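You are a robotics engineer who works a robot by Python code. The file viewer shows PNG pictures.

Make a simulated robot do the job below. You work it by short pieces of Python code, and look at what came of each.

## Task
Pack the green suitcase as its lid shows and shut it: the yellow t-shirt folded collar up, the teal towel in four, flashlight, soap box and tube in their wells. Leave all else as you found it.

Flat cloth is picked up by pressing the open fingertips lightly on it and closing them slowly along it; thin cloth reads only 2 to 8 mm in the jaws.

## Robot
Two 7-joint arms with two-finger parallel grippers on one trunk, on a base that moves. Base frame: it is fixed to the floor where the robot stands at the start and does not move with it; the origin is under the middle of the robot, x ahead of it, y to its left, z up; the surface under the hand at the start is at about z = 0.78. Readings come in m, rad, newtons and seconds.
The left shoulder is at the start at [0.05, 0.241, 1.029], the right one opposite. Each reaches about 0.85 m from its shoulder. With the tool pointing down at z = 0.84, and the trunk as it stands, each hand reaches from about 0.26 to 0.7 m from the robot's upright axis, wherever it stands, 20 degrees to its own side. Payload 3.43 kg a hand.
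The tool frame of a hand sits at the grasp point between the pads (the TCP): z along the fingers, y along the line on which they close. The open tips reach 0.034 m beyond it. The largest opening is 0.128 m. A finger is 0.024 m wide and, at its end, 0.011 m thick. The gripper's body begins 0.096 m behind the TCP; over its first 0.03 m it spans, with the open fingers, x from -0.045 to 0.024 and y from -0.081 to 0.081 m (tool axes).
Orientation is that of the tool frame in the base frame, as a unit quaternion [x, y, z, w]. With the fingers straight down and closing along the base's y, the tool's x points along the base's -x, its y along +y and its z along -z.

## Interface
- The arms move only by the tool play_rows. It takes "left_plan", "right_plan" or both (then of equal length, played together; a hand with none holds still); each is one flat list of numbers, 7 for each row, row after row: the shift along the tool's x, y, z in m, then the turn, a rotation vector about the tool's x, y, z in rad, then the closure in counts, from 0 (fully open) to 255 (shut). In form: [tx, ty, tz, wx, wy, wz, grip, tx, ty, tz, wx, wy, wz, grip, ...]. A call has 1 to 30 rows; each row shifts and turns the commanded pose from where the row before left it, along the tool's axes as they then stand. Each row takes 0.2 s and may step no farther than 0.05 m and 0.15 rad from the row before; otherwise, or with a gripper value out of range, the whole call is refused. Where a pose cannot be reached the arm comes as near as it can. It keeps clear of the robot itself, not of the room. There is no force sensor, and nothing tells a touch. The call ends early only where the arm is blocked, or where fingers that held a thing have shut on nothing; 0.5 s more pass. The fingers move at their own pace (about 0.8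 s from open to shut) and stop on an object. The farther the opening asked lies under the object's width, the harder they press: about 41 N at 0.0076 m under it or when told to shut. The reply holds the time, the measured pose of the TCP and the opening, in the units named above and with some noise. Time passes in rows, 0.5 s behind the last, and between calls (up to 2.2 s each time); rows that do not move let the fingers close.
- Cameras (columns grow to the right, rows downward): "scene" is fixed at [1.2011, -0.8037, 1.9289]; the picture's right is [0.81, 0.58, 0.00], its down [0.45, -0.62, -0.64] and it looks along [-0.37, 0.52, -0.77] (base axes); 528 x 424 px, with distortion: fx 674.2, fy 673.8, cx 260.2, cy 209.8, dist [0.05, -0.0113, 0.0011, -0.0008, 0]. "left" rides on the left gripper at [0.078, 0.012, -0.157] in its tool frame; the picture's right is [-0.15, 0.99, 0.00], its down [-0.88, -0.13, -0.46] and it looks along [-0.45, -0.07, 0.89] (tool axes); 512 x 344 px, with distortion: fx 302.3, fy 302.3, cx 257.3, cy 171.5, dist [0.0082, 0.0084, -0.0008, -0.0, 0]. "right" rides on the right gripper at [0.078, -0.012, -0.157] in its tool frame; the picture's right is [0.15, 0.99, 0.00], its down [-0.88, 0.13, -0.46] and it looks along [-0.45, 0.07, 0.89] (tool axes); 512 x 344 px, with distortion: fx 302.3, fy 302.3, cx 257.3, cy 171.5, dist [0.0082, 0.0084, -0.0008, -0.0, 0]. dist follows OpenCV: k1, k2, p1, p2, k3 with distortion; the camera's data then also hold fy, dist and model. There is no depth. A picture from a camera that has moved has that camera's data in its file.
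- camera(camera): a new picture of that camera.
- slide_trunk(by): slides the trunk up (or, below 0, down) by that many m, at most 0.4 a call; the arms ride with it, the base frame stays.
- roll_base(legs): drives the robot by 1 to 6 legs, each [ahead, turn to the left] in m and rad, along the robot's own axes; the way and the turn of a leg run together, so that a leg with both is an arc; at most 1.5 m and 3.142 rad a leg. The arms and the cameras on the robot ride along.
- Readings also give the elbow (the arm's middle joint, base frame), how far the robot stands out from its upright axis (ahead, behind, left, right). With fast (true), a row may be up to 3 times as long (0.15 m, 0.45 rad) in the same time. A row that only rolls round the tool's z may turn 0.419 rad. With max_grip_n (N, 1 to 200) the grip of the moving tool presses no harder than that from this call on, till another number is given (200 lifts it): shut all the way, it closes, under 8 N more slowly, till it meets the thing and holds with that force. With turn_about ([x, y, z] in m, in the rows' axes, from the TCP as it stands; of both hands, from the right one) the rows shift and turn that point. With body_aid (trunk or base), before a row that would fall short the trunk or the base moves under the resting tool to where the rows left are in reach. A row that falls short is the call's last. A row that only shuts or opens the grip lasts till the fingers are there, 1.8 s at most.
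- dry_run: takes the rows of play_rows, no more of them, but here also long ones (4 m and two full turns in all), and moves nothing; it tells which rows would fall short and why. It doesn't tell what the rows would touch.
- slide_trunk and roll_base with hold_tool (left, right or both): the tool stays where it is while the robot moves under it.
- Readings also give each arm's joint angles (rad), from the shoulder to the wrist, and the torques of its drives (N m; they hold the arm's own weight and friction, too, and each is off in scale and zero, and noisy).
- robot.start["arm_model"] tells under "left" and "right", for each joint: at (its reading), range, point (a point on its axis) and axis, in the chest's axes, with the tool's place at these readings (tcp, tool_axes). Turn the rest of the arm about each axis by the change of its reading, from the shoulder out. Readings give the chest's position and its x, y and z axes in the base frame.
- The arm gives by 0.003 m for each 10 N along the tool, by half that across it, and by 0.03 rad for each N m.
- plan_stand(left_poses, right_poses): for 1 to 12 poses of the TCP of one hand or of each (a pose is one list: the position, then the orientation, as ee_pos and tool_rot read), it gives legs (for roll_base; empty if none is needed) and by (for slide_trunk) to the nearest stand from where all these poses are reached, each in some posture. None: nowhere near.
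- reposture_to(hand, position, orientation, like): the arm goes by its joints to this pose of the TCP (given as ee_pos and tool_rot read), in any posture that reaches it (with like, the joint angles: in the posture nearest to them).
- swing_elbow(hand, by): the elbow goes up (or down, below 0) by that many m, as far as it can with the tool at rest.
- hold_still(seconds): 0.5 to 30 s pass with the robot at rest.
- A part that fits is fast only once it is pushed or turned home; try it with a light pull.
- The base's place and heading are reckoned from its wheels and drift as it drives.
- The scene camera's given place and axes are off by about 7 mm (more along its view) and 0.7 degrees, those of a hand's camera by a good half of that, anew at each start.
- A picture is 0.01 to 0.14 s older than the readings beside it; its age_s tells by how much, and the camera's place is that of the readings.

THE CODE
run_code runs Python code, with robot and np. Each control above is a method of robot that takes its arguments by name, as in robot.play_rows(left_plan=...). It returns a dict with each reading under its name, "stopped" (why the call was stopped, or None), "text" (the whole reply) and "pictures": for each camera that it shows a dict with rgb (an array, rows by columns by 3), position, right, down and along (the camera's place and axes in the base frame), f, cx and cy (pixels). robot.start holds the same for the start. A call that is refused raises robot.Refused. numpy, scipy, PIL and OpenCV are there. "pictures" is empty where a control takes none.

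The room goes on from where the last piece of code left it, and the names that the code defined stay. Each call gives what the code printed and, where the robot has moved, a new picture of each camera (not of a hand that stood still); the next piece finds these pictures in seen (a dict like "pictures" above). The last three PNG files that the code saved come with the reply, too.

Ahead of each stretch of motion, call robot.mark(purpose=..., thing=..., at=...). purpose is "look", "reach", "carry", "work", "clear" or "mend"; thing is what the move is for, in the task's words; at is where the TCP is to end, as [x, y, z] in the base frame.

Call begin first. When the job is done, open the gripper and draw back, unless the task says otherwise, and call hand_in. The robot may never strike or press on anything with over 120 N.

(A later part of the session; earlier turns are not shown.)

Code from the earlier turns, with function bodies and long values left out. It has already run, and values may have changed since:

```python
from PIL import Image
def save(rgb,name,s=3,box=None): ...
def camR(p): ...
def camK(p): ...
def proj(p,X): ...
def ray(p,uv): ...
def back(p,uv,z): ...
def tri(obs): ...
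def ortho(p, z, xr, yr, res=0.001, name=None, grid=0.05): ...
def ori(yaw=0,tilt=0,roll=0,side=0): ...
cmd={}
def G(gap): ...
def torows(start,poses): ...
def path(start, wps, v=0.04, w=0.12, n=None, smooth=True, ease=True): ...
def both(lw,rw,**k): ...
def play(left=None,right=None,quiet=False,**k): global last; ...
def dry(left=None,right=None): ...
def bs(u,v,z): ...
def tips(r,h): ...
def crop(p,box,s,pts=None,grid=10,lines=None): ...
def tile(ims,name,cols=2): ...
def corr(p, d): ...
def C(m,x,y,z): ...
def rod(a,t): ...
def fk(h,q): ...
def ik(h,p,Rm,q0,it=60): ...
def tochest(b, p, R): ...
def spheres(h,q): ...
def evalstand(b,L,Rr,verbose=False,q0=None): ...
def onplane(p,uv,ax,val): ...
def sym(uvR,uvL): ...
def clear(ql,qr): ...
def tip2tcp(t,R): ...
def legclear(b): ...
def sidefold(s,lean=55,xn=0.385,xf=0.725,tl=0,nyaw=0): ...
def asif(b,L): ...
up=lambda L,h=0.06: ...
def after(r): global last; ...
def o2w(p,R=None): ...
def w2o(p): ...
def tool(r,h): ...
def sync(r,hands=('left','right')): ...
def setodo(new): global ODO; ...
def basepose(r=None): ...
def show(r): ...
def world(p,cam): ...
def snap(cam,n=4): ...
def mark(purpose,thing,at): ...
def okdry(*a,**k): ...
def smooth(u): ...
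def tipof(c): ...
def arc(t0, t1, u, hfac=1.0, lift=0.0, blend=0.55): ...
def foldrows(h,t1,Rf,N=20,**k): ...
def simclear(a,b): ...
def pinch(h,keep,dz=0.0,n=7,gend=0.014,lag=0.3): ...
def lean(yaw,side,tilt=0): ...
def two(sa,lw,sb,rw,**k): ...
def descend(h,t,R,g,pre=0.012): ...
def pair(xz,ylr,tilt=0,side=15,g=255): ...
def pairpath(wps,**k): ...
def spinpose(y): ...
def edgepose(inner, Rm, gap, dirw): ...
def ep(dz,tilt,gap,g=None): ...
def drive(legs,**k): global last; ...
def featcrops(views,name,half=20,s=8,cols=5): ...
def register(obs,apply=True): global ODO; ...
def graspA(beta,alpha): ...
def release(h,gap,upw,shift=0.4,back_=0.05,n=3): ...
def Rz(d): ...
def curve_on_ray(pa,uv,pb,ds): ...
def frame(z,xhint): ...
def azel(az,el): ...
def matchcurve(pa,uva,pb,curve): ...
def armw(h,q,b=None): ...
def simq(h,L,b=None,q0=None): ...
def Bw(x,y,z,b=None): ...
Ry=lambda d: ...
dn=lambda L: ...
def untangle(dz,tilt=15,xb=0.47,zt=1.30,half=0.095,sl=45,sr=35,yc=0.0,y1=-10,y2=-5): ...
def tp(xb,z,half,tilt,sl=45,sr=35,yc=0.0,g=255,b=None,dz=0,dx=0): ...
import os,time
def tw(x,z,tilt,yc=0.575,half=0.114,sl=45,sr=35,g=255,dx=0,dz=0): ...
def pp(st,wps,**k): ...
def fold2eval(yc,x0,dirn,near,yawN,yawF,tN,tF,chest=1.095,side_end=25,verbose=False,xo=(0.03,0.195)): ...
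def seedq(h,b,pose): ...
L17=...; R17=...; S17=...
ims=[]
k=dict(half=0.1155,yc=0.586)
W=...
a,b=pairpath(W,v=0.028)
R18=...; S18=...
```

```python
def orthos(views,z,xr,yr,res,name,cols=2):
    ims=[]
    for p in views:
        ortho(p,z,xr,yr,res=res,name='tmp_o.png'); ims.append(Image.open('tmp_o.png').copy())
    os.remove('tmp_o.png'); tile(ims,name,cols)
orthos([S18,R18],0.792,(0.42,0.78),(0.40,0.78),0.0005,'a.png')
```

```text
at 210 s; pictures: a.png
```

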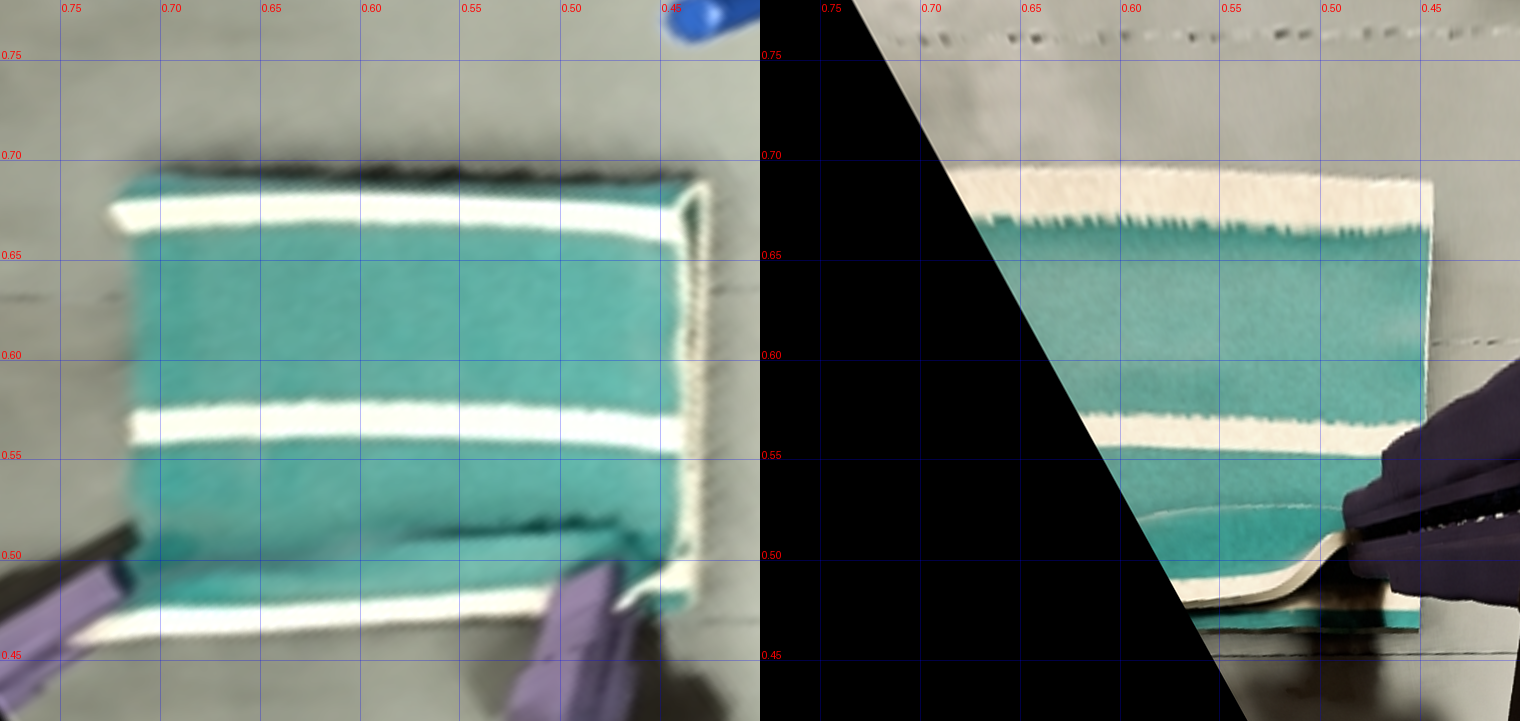

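```python
def relsweep(h,gap=0.024,dx=-0.04,pull=-0.008):
    p,R,_=cmd[h]; y=R.apply([0,1,0]); y=y*np.sign(y[2]); s=0.5*gap/2
    p1=p+[pull,0,0]
    out=[(p+[pull*0.6,0,0],R,255),(p1+y*s*0.4,R,G(0.016)),(p1+y*s,R,G(gap)),(p1+y*s,R,G(gap))]
    out+=path(out[-1],[(p1+y*s+[dx,0,0.002],R,G(gap))],n=3,ease=False); return out
a=relsweep('left'); b=relsweep('right')
RL1=lean(-90,-30,22); RL2=ori(-135,0,0,0); RLs=ori(180)
RR1=lean(-90,25,20); RR2=lean(-90,22,0)
cs=np.array([0.575,0.588])
a2,b2=two(a[-1],[(tip2tcp([0.47,0.70,0.86],RL1),RL1,G(0.04)),(tip2tcp([0.54,0.64,0.885],lean(-135,-10,5)),lean(-135,-10,5),G(0.09)),(tip2tcp([cs[0],cs[1],0.84],RLs),RLs,G(0.125))],
          b[-1],[(tip2tcp([0.47,0.46,0.86],RR1),RR1,G(0.04)),(tip2tcp([0.56,0.40,0.91],RR2),RR2,G(0.04)),(tip2tcp([0.60,0.39,0.92],RR2),RR2,G(0.04))],w=0.14)
a+=a2; b+=b2; print(len(a)); simclear(a,b)
for h,L in (('left',a),('right',b)):
    Q=simq(h,L); print(h,Q[-1][0].round(2),min((np.linalg.norm(armw(h,q_)[:,:3]-[0.41,0.305,0.86],axis=1)-armw(h,q_)[:,3]).min() for q_,e in Q))
print(dry(a,b)['text'][:800])
```

```text
22
model: ik err 0.000, arms 0.103, chest 0.066, min elbow 1.00
left [ 1.57  0.26 -1.73  1.35 -1.54  1.42  1.1 ] 0.27667631482283983
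right [ 1.14  0.57 -0.82  1.42 -1.72  1.74 -0.87] 0.04780105275010049
every row is in reach
every row is in reach
at 210 s; pictures: scene
```

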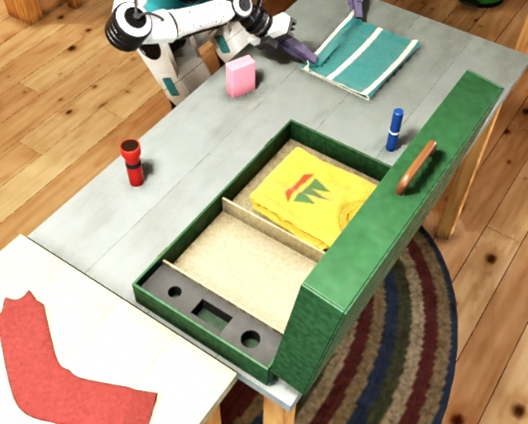

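```python
mark('clear','teal towel',a[6][0]); r=play(a[:7],b[:7],quiet=True)
if not r['stopped'] or True:
    print(r['stopped'])
    mark('reach','teal towel',a[-1][0]); r=play(a[7:],b[7:])
L19=snap('left'); R19=snap('right'); S19=snap('scene')
orthos([S19,R19,L19],0.791,(0.40,0.76),(0.40,0.78),0.0005,'a.png')
```

```text
None
left pos [0.575  0.5882 0.8736] err [-0.   0.2 -0.4] rot err 0.005 gap 0.1249 q [1.436, 0.265, -1.525, 1.347, -1.698, 1.55, 1.084]
right pos [0.6006 0.3767 0.9513] err [ 0.6 -0.5 -0.2] rot err 0.005 gap 0.0407 q [1.216, 0.627, -0.956, 1.421, -1.621, 1.665, -0.867]
t 215.8 stopped None base [ 0.065  0.544 -0.576  1.158]
at 216 s; pictures: scene, right, left, a.png
```

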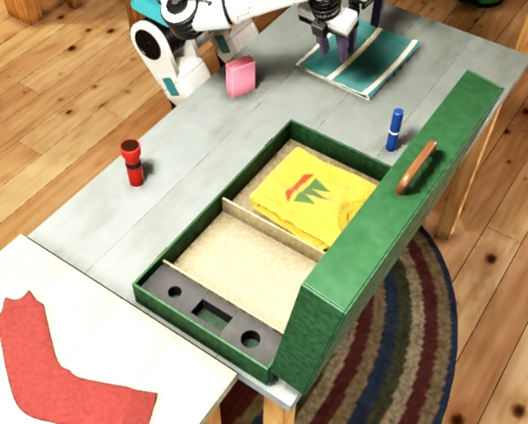

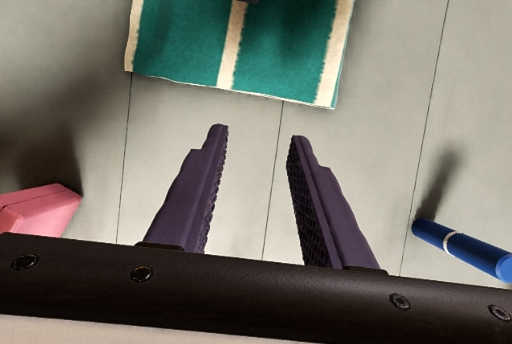

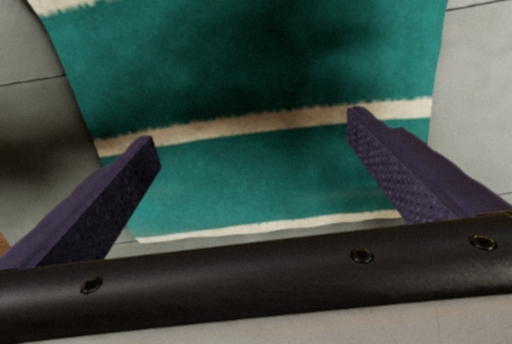

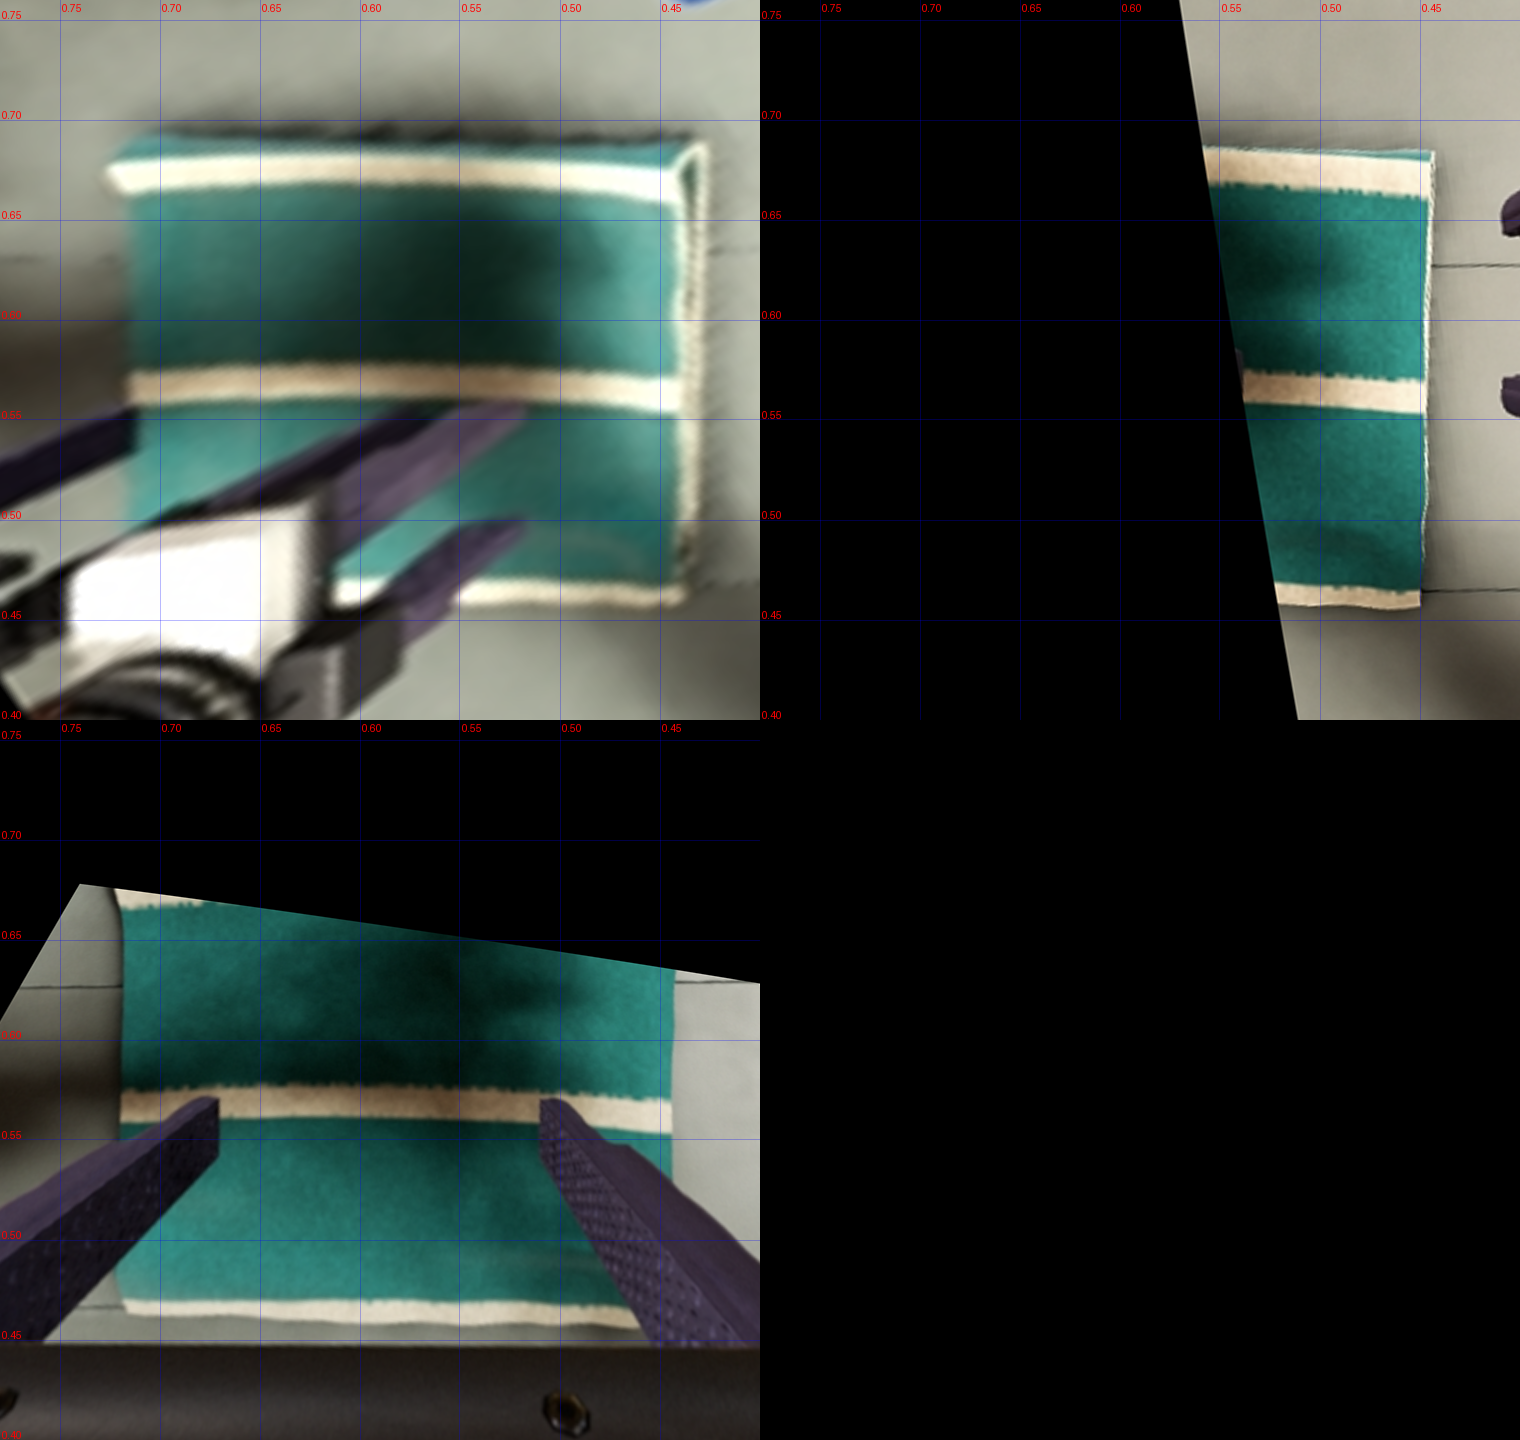

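```python
cs=np.array([0.573,0.583])
a=path('left',[(tip2tcp([cs[0],cs[1],0.797],RLs),RLs,G(0.125))],v=0.03)+[(tip2tcp([cs[0],cs[1],z],RLs),RLs,G(0.125)) for z in (0.790,0.7865)]
mark('reach','teal towel',a[-1][0]); r=play(a,None)
print(tips(r,'left')[:,2])
```

```text
left pos [0.5729 0.5831 0.8217] err [-0.1  0.1  1.2] rot err 0.004 gap 0.1249 q [1.354, 0.239, -1.571, 1.302, -1.759, 1.464, 1.079]
right pos [0.6003 0.3766 0.9515] err [ 0.3 -0.6 -0. ] rot err 0.003 gap 0.0407 q [1.215, 0.627, -0.956, 1.424, -1.621, 1.663, -0.864]
t 217.0 stopped None base [ 0.064  0.544 -0.576  1.158]
[0.7875 0.7875 0.7874 0.7874 0.788  0.788  0.788  0.788 ]
at 217 s; pictures: scene, left
```

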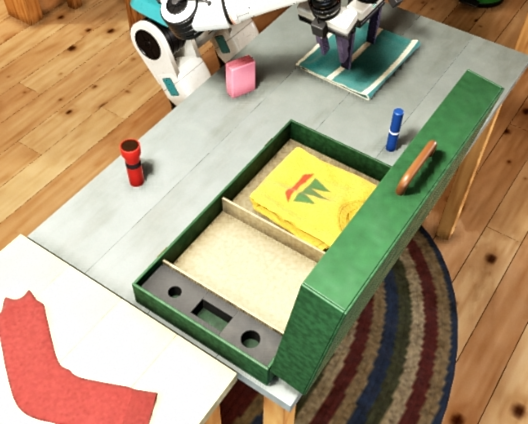

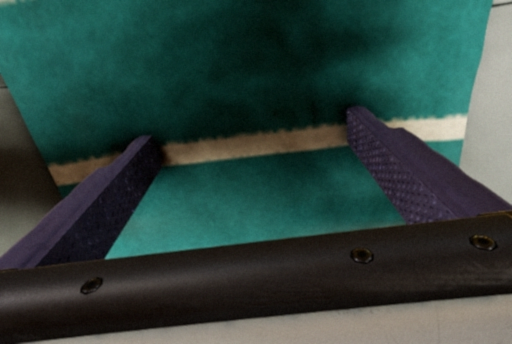

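```python
ce=np.array([0.578,0.555])
def spinpose(u): 
    R=ori(180-90*u); c=cs+(ce-cs)*u; return (tip2tcp([c[0],c[1],0.7865],R),R,G(0.125))
a=path('left',[spinpose(1/3)],w=0.11)
mark('work','teal towel',spinpose(1)[0]); r=play(a,None)
S20=snap('scene'); R20=snap('right'); L20=snap('left')
orthos([S20,R20],0.791,(0.38,0.78),(0.38,0.78),0.0006,'a.png')
```

```text
left pos [0.5742 0.5735 0.8216] err [-0.5 -0.2  1.1] rot err 0.007 gap 0.1249 q [1.37, 0.211, -1.595, 1.278, -1.744, 1.447, 0.567]
right pos [0.6002 0.3766 0.9515] err [ 0.2 -0.6 -0. ] rot err 0.003 gap 0.0407 q [1.215, 0.627, -0.956, 1.424, -1.621, 1.663, -0.864]
t 218.6 stopped None base [ 0.064  0.544 -0.576  1.158]
at 219 s; pictures: scene, left, a.png
```

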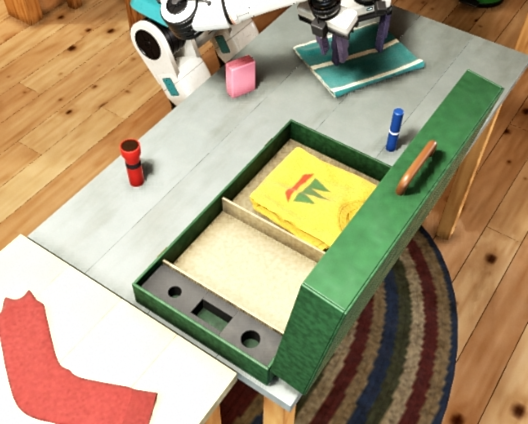

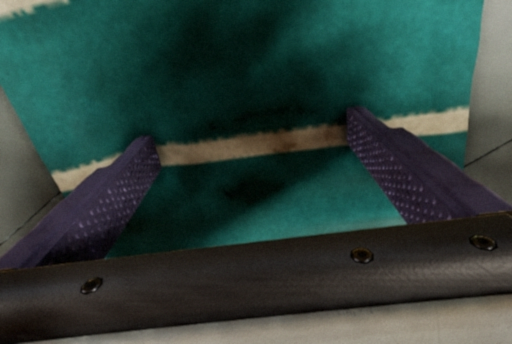

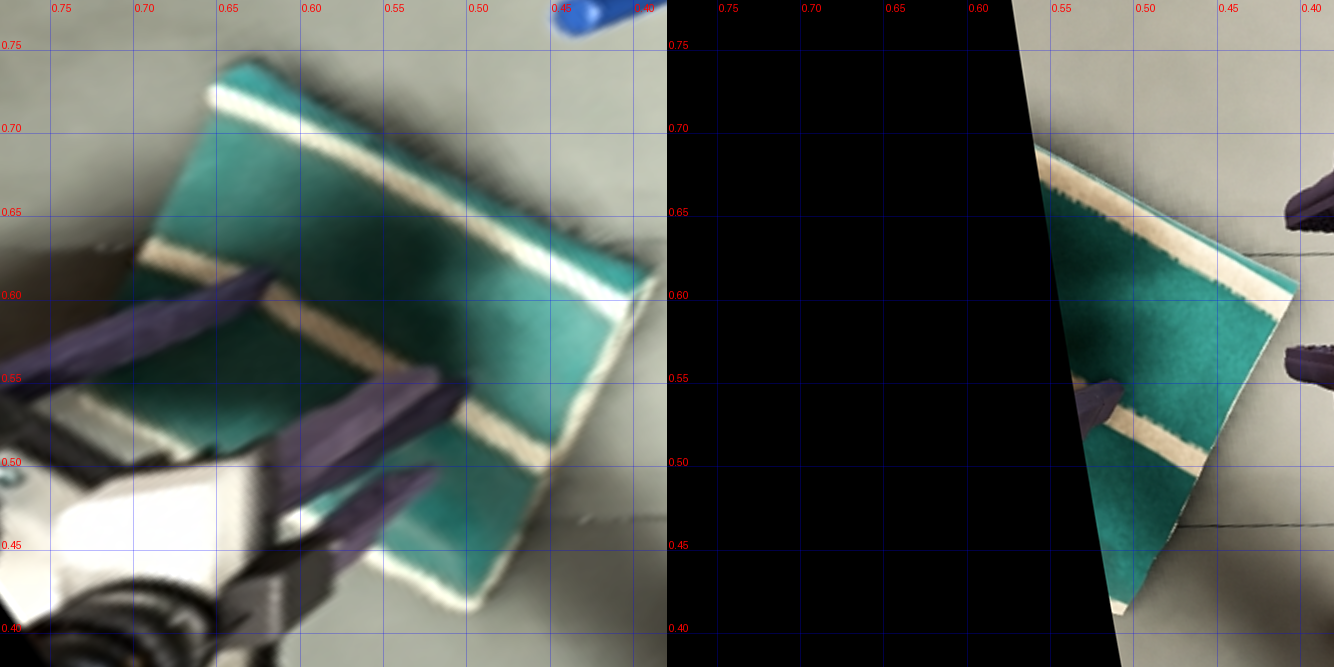

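```python
bp=basepose()
for ch in (1.158,1.12):
  bb=(bp[0],bp[1],bp[2],ch)
  for xc in (0.55,0.56,0.57):
    for te in (20,28):
        P=[pair((xc+0.005+0.118*np.cos(np.pi*u),0.785+0.1*np.sin(np.pi*u)+0.028*u),(0.55+0.077,0.55-0.077),tilt=-6+(te+6)*u,side=15) for u in np.linspace(0,1,7)]
        q0={'left':seedq('left',bb,P[0][0]),'right':seedq('right',bb,P[0][1])}
        print(ch,xc,te,np.round(evalstand(bb,[p[0][:2] for p in P],[p[1][:2] for p in P],q0=q0),3),q0['left'][3].round(2),q0['right'][3].round(2))
```

```text
1.158 0.55 20 [0.    0.046 0.092 0.348] 0.5 0.35
1.158 0.55 28 [0.    0.046 0.059 0.348] 0.5 0.35
1.158 0.56 20 [0.267 0.026 0.102 0.085] 0.24 0.08
1.158 0.56 28 [0.294 0.026 0.069 0.085] 0.24 0.08
1.158 0.57 20 [0.267 0.004 0.115 0.085] 0.08 0.38
1.158 0.57 28 [0.294 0.004 0.082 0.085] 0.08 0.38
1.12 0.55 20 [0.    0.046 0.092 0.485] 0.6 0.48
1.12 0.55 28 [0.01  0.042 0.063 0.485] 0.6 0.48
1.12 0.56 20 [0.    0.046 0.102 0.131] 0.43 0.13
1.12 0.56 28 [0.002 0.046 0.071 0.131] 0.43 0.13
1.12 0.57 20 [0.264 0.021 0.112 0.085] 0.14 0.08
1.12 0.57 28 [0.291 0.021 0.079 0.085] 0.14 0.08
at 219 s; pictures: none, as the robot has not moved
```

```python
ce2=np.array([0.546,0.546]); Re=ori(89)
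a=path('left',[(tip2tcp([ce2[0],ce2[1],0.7865],Re),Re,G(0.125))],w=0.11)
simclear(a,None)
mark('work','teal towel',a[-1][0]); r=play(a,None,quiet=True); print(r['stopped'])
PL,PR=pair((0.668,0.835),(0.546+0.075,0.546-0.078),tilt=-4,side=15,g=G(0.055))
Rm=lean(90,-5,-1)
a,b=both([(tip2tcp([0.55,0.553,0.815],Re),Re,G(0.115)),(tip2tcp([0.61,0.605,0.845],lean(90,-11,-2)),lean(90,-11,-2),G(0.08)),PL],[(tip2tcp([0.63,0.41,0.895],lean(-90,19,-1)),lean(-90,19,-1),G(0.048)),PR],v=0.03)
simclear(a,b)
if okdry(a,b):
    mark('reach','teal towel',a[-1][0]); r=play(a,b)
    L21=snap('left'); R21=snap('right'); S21=snap('scene')
    orthos([S21,R21,L21],0.790,(0.38,0.74),(0.38,0.72),0.0005,'a.png')
```

```text
model: ik err 0.000, arms 0.054, chest 0.198, min elbow 1.00
None
model: ik err 0.000, arms 0.045, chest 0.191, min elbow 0.71
every row is in reach
left pos [0.67   0.6304 0.8671] err [-0.3  0.6 -0.7] rot err 0.005 gap 0.0547 q [1.414, 0.216, -1.447, 0.759, -1.477, 1.447, -1.04]
right pos [0.6701 0.4585 0.8684] err [-0.2 -0.7  0.6] rot err 0.006 gap 0.0536 q [1.306, 0.162, -1.127, 0.742, -1.777, 1.562, -1.056]
t 223.3 stopped None base [ 0.064  0.544 -0.576  1.158]
at 223 s; pictures: scene, right, left, a.png
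```

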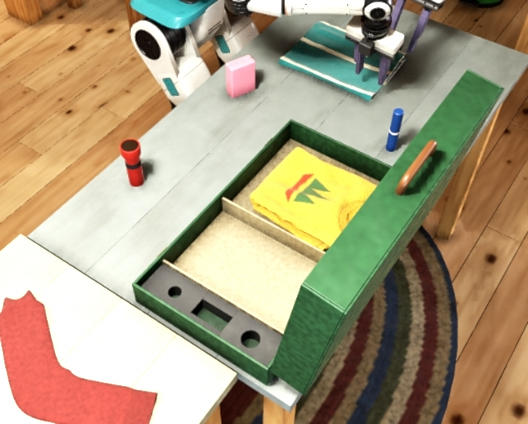

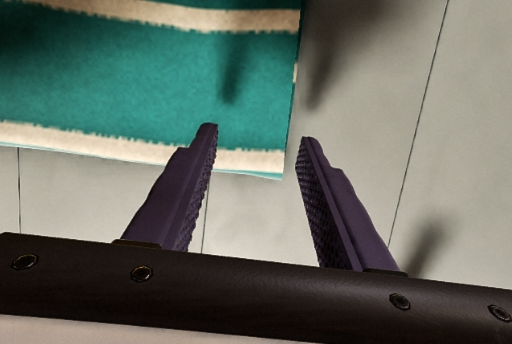

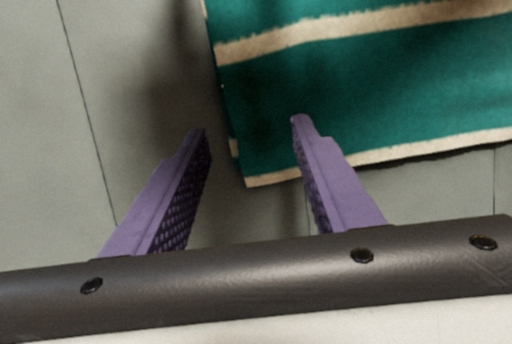

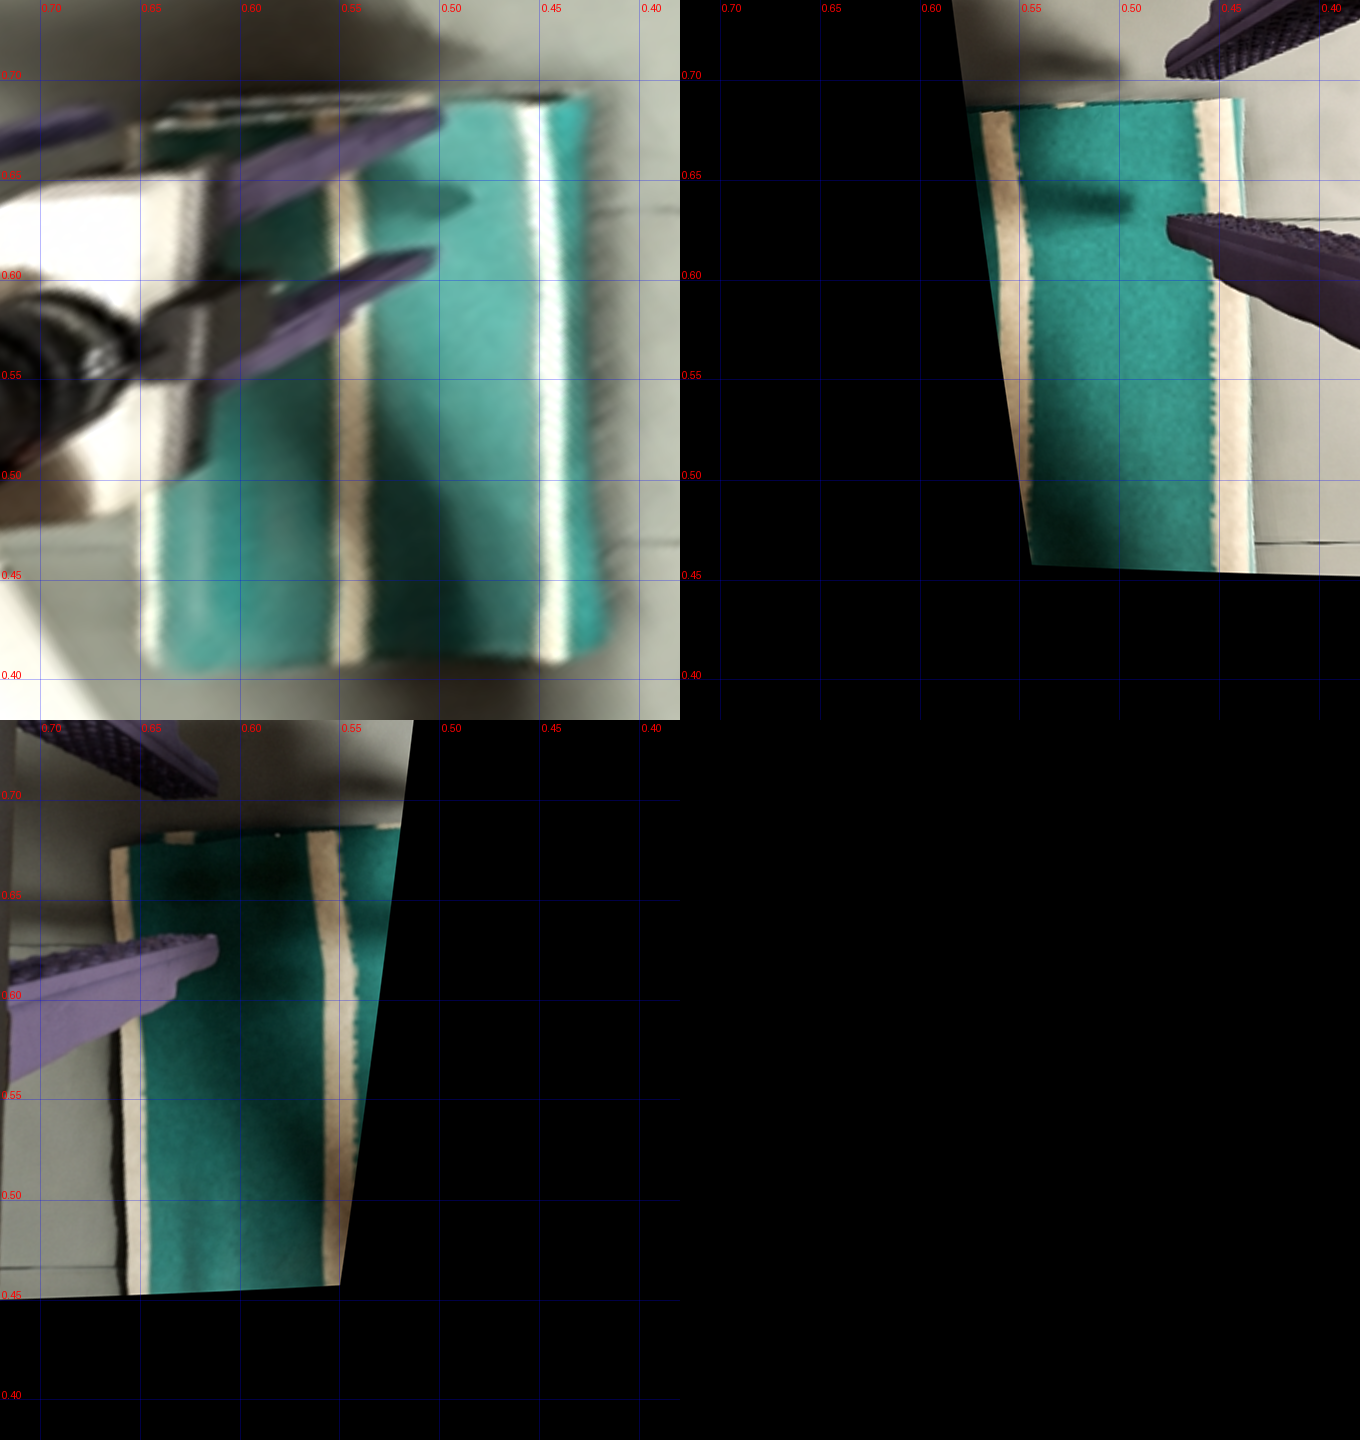

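```python
def fingercorners(p,R,gap):
    P=[]
    for s in (-1,1):
        for yy in (gap/2,gap/2+0.011):
            for xx in (-0.012,0.012): P.append(p+R.apply([xx,s*yy,0.034]))
    return np.array(P)
def lowpose(xy,R,gap,zlow):
    p=tip2tcp([xy[0],xy[1],0.8],R); p=p+[0,0,zlow-fingercorners(p,R,gap)[:,2].min()]; return (p,R,G(gap))
gp=0.046
RLp=lean(90,-15,-7); RRp=lean(-90,15,-7)
PL=lowpose((0.6655,0.618),RLp,gp,0.7797); PR=lowpose((0.6735,0.472),RRp,gp,0.7797)
print(fingercorners(*PL[:2],gp).round(4)); print(fingercorners(*PR[:2],gp).round(4))
up=lambda P,d:(P[0]+[0,0,d],P[1],P[2])
a,b=both([up(PL,0.012)],[up(PR,0.012)],v=0.025); a+=[up(PL,0.004),PL]; b+=[up(PR,0.004),PR]
simclear(a,b)
if okdry(a,b):
    mark('reach','teal towel',a[-1][0]); r=play(a,b)
    L22=snap('left'); R22=snap('right')
    tile([crop(L22,(150,40,380,230),3.3,grid=0),crop(R22,(150,40,380,230),3.3,grid=0)],'a.png')
```

```text
[[0.688  0.6296 0.781 ]
 [0.6887 0.6064 0.7872]
 [0.6989 0.6296 0.7797]
 [0.6996 0.6064 0.7859]
 [0.6423 0.6296 0.7866]
 [0.643  0.6064 0.7928]
 [0.6314 0.6296 0.788 ]
 [0.6321 0.6064 0.7942]]
[[0.6503 0.4604 0.7866]
 [0.651  0.4836 0.7928]
 [0.6394 0.4604 0.788 ]
 [0.6401 0.4836 0.7942]
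 [0.696  0.4604 0.781 ]
 [0.6967 0.4836 0.7872]
 [0.7069 0.4604 0.7797]
 [0.7076 0.4836 0.7859]]
model: ik err 0.001, arms 0.039, chest 0.164, min elbow 0.13
every row is in reach
left pos [0.6694 0.6268 0.8197] err [-0.1 -0.   0.2] rot err 0.004 gap 0.0457 q [1.351, 0.094, -1.454, 0.51, -1.468, 1.435, -1.171]
right pos [0.6771 0.463  0.8197] err [-0.4 -0.2  0.2] rot err 0.004 gap 0.0457 q [1.344, -0.087, -1.141, 0.183, -1.765, 1.485, -1.337]
t 224.8 stopped None base [ 0.064  0.544 -0.576  1.158]
at 225 s; pictures: scene, right, left, a.png
```

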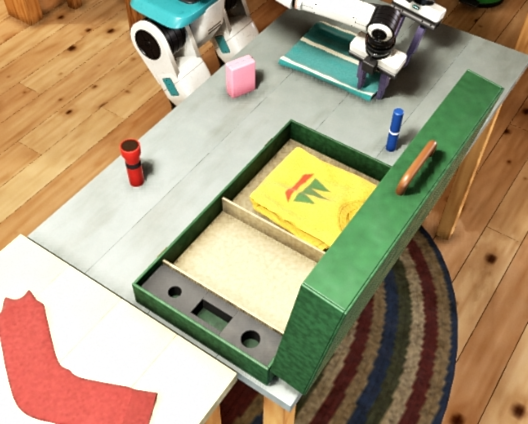

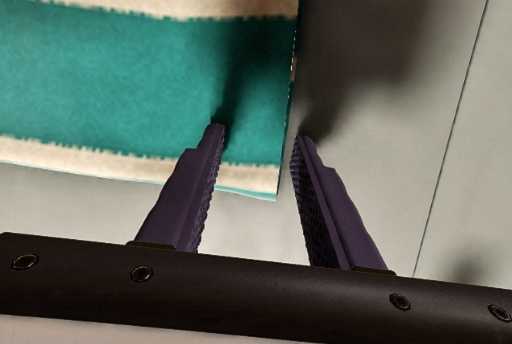

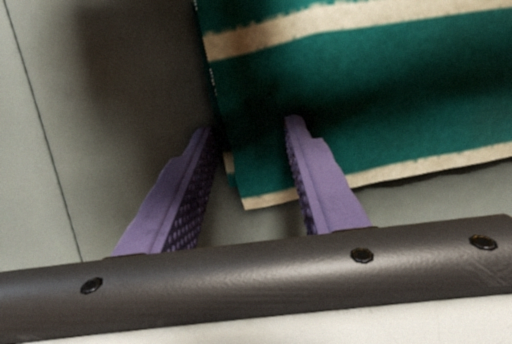

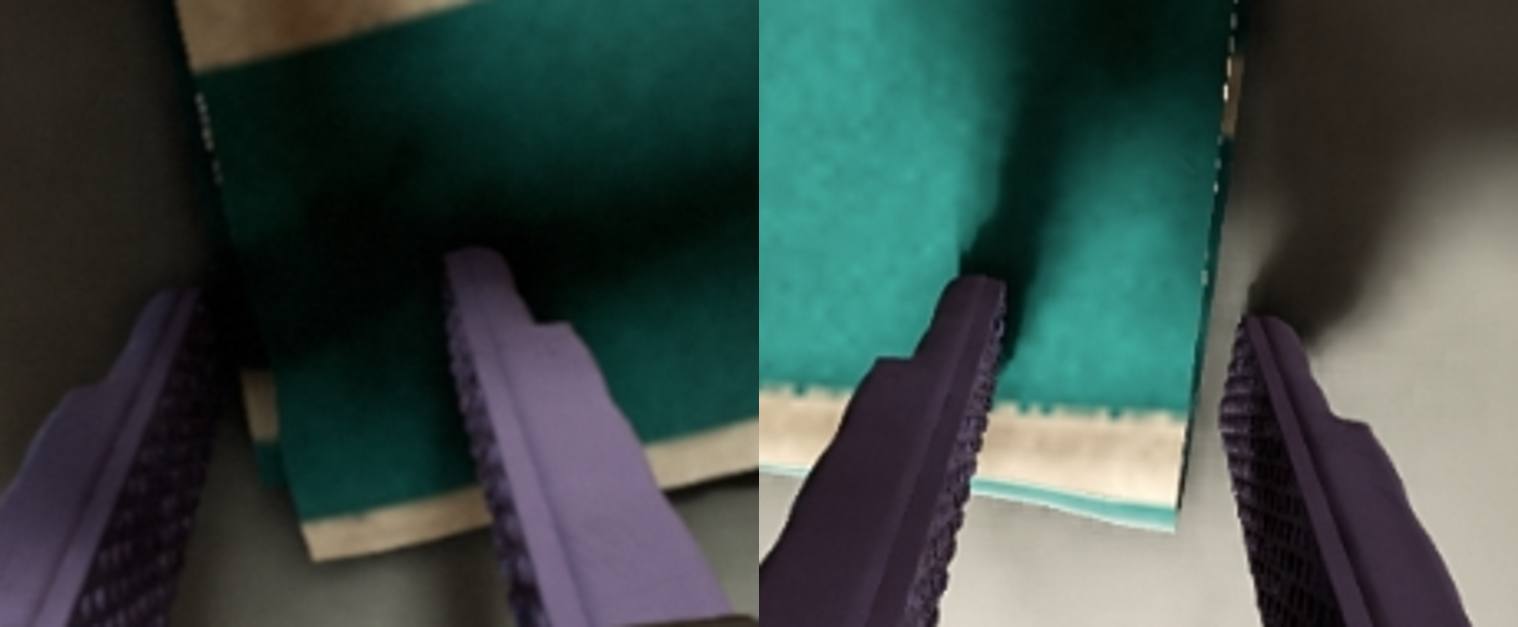

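```python
def pinch2(h,keep,dz0=-0.001,dz1=-0.003,**k):
    L=pinch(h,keep,**k); n=len(L)
    return [(cmd[h][0]+[0,0,dz0],cmd[h][1],cmd[h][2])]+[(x[0]+[0,0,dz0+(dz1-dz0)*min(1,(i+1)/(n-2))],x[1],x[2]) for i,x in enumerate(L)]
a=pinch2('left',[-0.8,0,0]); b=pinch2('right',[-0.8,0,0])
mark('reach','teal towel',a[-1][0]); r=play(a,b)
L23=snap('left'); R23=snap('right')
tile([crop(L23,(150,40,380,230),3.3,grid=0),crop(R23,(150,40,380,230),3.3,grid=0)],'a.png')
```

```text
left pos [0.6537 0.6259 0.8199] err [ 0.6 -0.9  3.4] rot err 0.005 gap 0.0112 q [1.335, 0.188, -1.466, 0.721, -1.482, 1.408, -1.056]
right pos [0.6614 0.4651 0.8225] err [0.3 1.9 6. ] rot err 0.011 gap 0.0079 q [1.258, 0.084, -1.134, 0.578, -1.782, 1.518, -1.145]
t 227.3 stopped None base [ 0.063  0.544 -0.576  1.159]
at 227 s; pictures: scene, right, left, a.png
```

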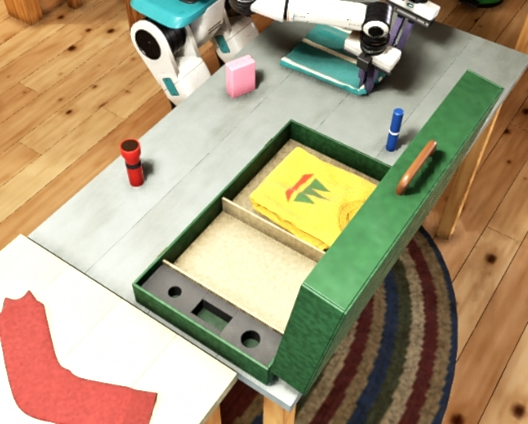

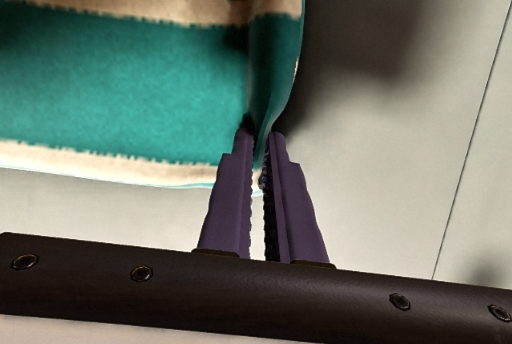

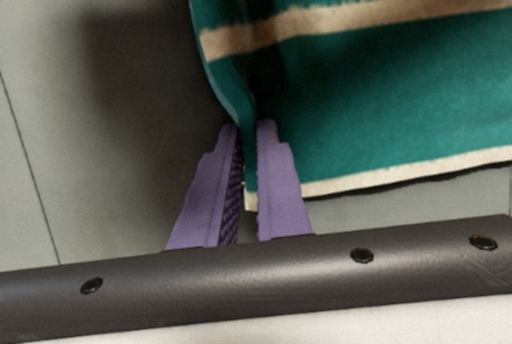

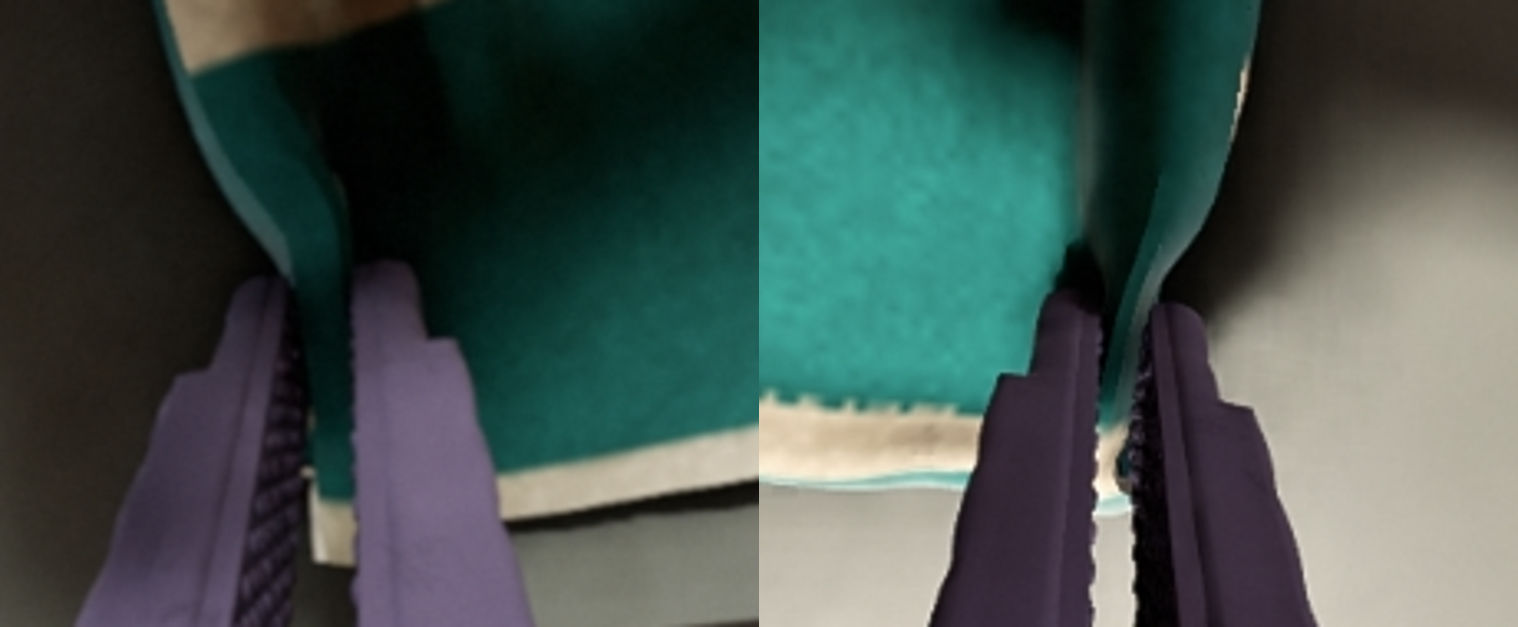

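```python
def f2(x,z,tilt,dx=0.005,g=255):
    Rl=lean(90,-15,tilt); Rr=lean(-90,15,tilt)
    return (tip2tcp([x-dx/2,0.618,z],Rl),Rl,g),(tip2tcp([x+dx/2,0.472,z],Rr),Rr,g)
a,b=pairpath([f2(0.652,0.805,-6,0.007),f2(0.625,0.852,-1),f2(0.565,0.888,8)],v=0.02)
simclear(a,b)
if okdry(a,b):
    mark('work','teal towel',f2(0.445,0.812,22)[0][0]); r=play(a,b)
    L24=snap('left'); R24=snap('right'); S24=snap('scene')
    crop(S24,(260,0,440,120),6,grid=0).save('a.png')
```

```text
model: ik err 0.000, arms 0.039, chest 0.182, min elbow 0.61
every row is in reach
left pos [0.5579 0.6264 0.92  ] err [-0.  -0.4 -0.5] rot err 0.002 gap 0.0104 q [1.452, 0.627, -1.459, 1.749, -1.667, 1.333, -0.466]
right pos [0.5627 0.4631 0.9201] err [-0.2 -0.1 -0.4] rot err 0.007 gap 0.0076 q [1.189, 0.527, -1.107, 1.71, -1.861, 1.574, -0.527]
t 229.6 stopped None base [ 0.065  0.544 -0.576  1.159]
at 239 s; pictures: scene, right, left, a.png
```

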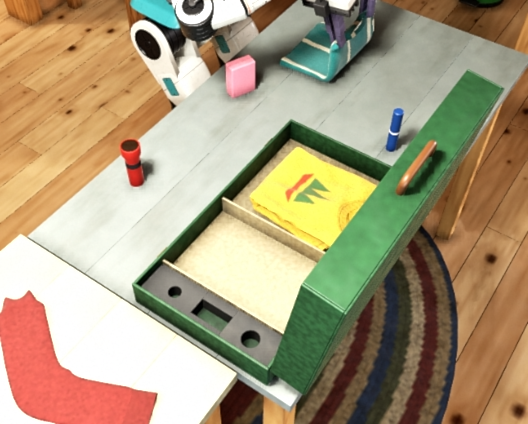

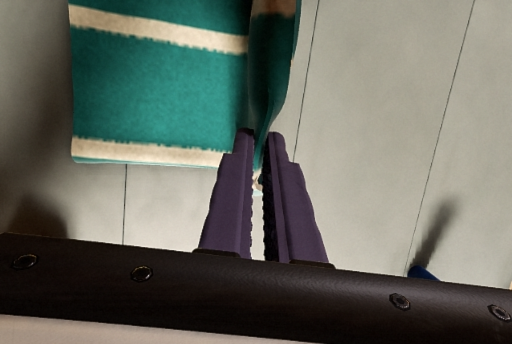

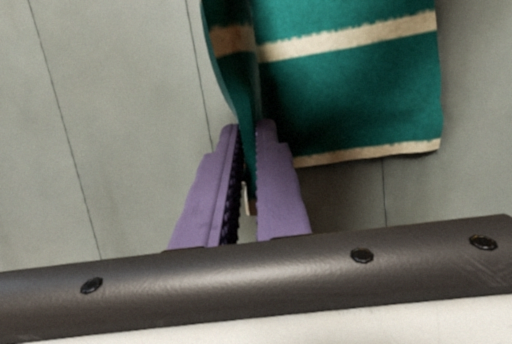

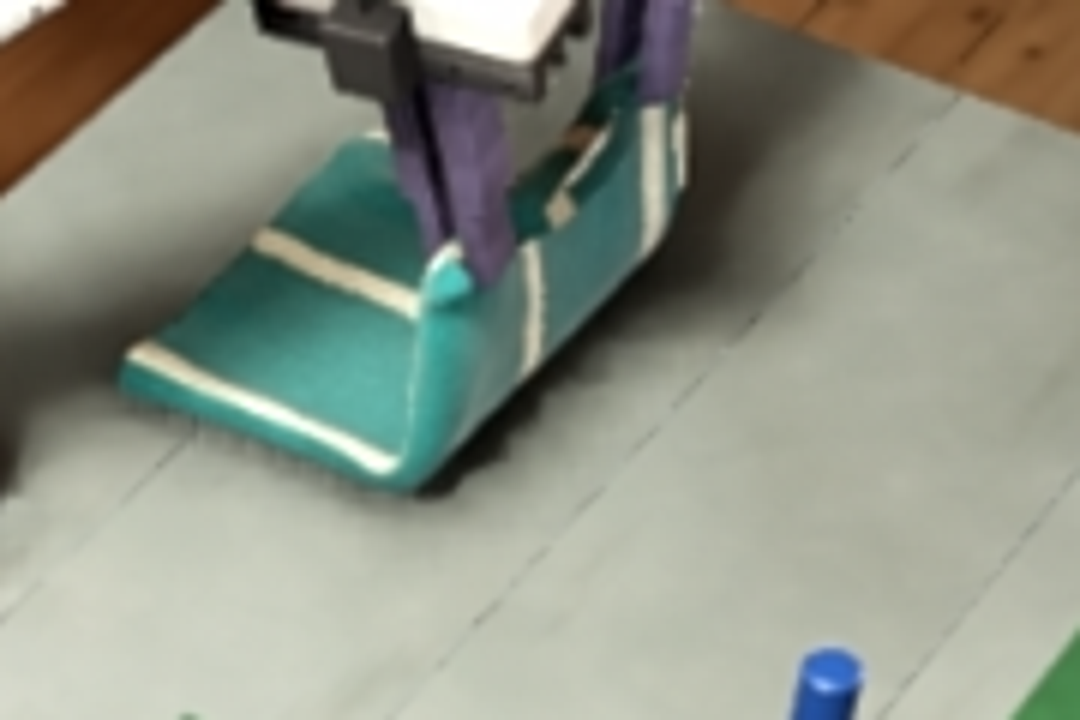

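```python
print(back(R24,[(72,160),(72,90),(69,10)],0.791).round(3),back(L24,[(441,148),(440,90),(436,10)],0.791).round(3))
a,b=pairpath([f2(0.505,0.872,16),f2(0.465,0.838,23),f2(0.448,0.815,27)],v=0.02)
simclear(a,b)
if okdry(a,b):
    mark('work','teal towel',a[-1][0]); r=play(a,b)
    L25=snap('left'); R25=snap('right'); S25=snap('scene')
    crop(S25,(240,0,420,120),6,grid=0).save('a.png')
```

```text
[[0.418 0.429 0.791]
 [0.417 0.491 0.791]
 [0.414 0.554 0.791]] [[0.41  0.656 0.791]
 [0.411 0.605 0.791]
 [0.413 0.542 0.791]]
model: ik err 0.000, arms 0.039, chest 0.071, min elbow 1.00
every row is in reach
left pos [0.4301 0.6267 0.8441] err [-0.5 -0.1 -0.2] rot err 0.006 gap 0.0104 q [1.213, 0.775, -1.7, 2.402, -2.52, 1.304, 0.113]
right pos [0.4354 0.4633 0.8441] err [-0.2  0.1 -0.2] rot err 0.002 gap 0.0072 q [0.864, 0.744, -1.339, 2.375, -2.562, 1.436, -0.124]
t 245.0 stopped None base [ 0.065  0.544 -0.576  1.16 ]
at 245 s; pictures: scene, right, left, a.png
```

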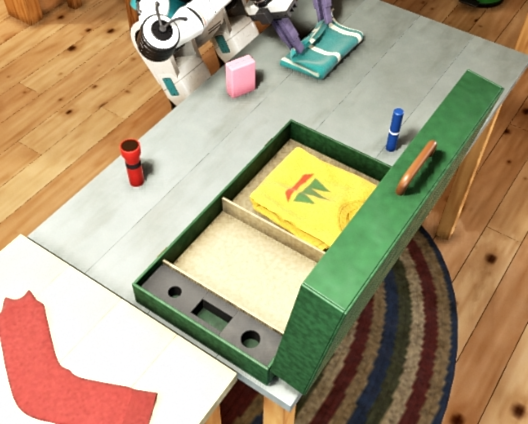

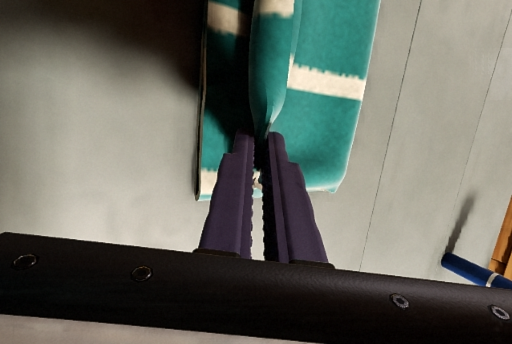

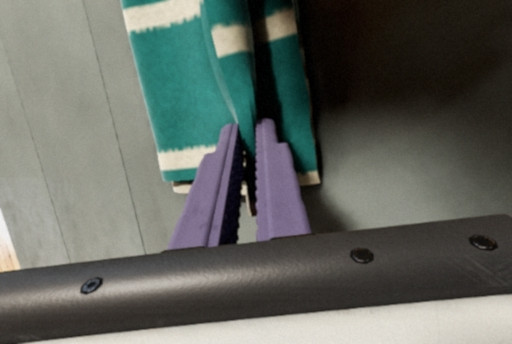

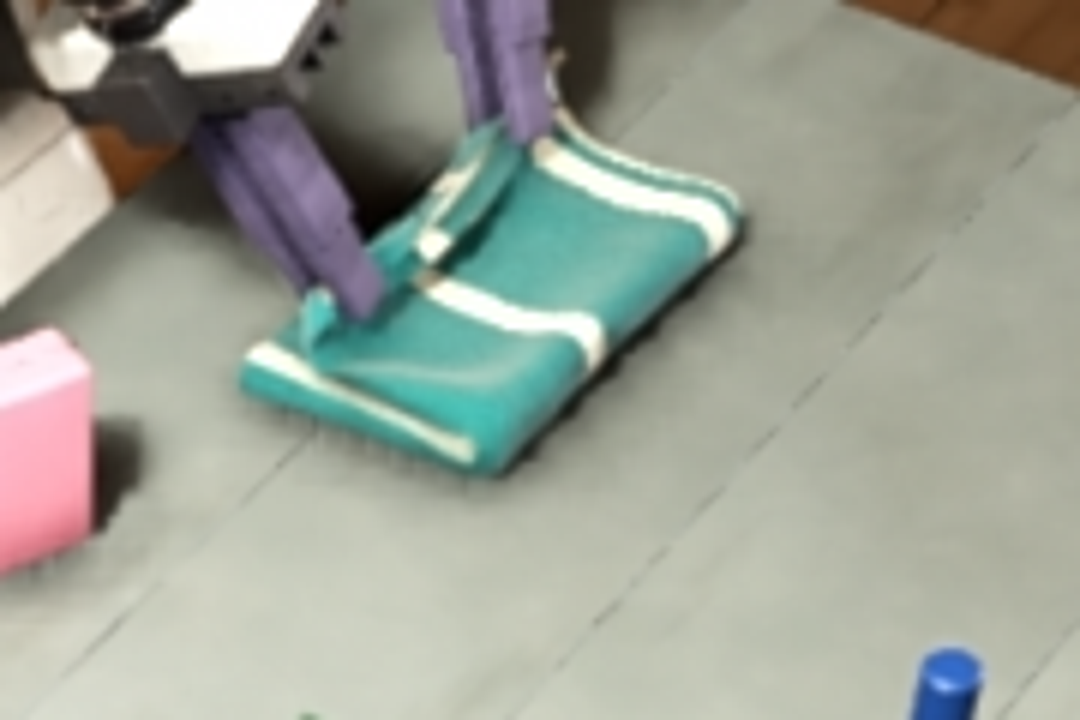

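```python
g1=G(0.026)
W0=[f2(0.448,0.814,27,g=G(0.018)),f2(0.448,0.812,26,g=g1),f2(0.447,0.811,24,g=g1)]
a=[w[0] for w in W0]; b=[w[1] for w in W0]
a2,b2=pp(W0[-1],[f2(0.425,0.808,17,g=g1),f2(0.400,0.807,11,g=g1)],v=0.015,ease=False); a+=a2; b+=b2
n1=len(a)
RLk=lean(90,-15,5); RRk=lean(-90,15,-3)
a2,b2=two(a[-1],[(tip2tcp([0.405,0.625,0.85],lean(90,-15,8)),lean(90,-15,8),G(0.035)),(tip2tcp([0.46,0.74,0.93],RLk),RLk,G(0.05))],
          b[-1],[(tip2tcp([0.405,0.472,0.85],lean(-90,15,8)),lean(-90,15,8),G(0.035)),(tip2tcp([0.47,0.50,0.885],lean(-90,15,2)),lean(-90,15,2),G(0.05)),(tip2tcp([0.53,0.52,0.885],RRk),RRk,G(0.06))],v=0.035)
a+=a2; b+=b2; simclear(a,b)
print(min((np.linalg.norm(armw('right',q_)[:,:3]-[0.41,0.305,0.86],axis=1)-armw('right',q_)[:,3]).min() for q_,e in simq('right',b)))
if okdry(a,b):
    mark('clear','teal towel',b[n1-1][0]); r=play(a[:n1],b[:n1],quiet=True); print(r['stopped'])
    mark('reach','teal towel',b[-1][0]); r=play(a[n1:],b[n1:])
    L26=snap('left'); R26=snap('right'); S26=snap('scene')
    crop(S26,(240,0,420,120),6,grid=0).save('a.png')
    orthos([S26,R26,L26],0.80,(0.36,0.62),(0.38,0.72),0.0005,'b.png')
```

```text
model: ik err 0.000, arms 0.039, chest 0.071, min elbow 1.00
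0.10031538143195512
every row is in reach
None
left pos [0.4572 0.7489 0.9627] err [ 0.   0.1 -0. ] rot err 0.007 gap 0.0482 q [1.491, 1.131, -1.372, 2.161, -1.471, 1.422, -0.552]
right pos [0.5319 0.5109 0.9182] err [ 0.2 -0.3  0.4] rot err 0.007 gap 0.0601 q [1.208, 0.375, -1.119, 1.59, -1.744, 1.66, -0.452]
t 248.5 stopped None base [ 0.065  0.544 -0.576  1.16 ]
at 248 s; pictures: scene, right, left, a.png, b.png
```

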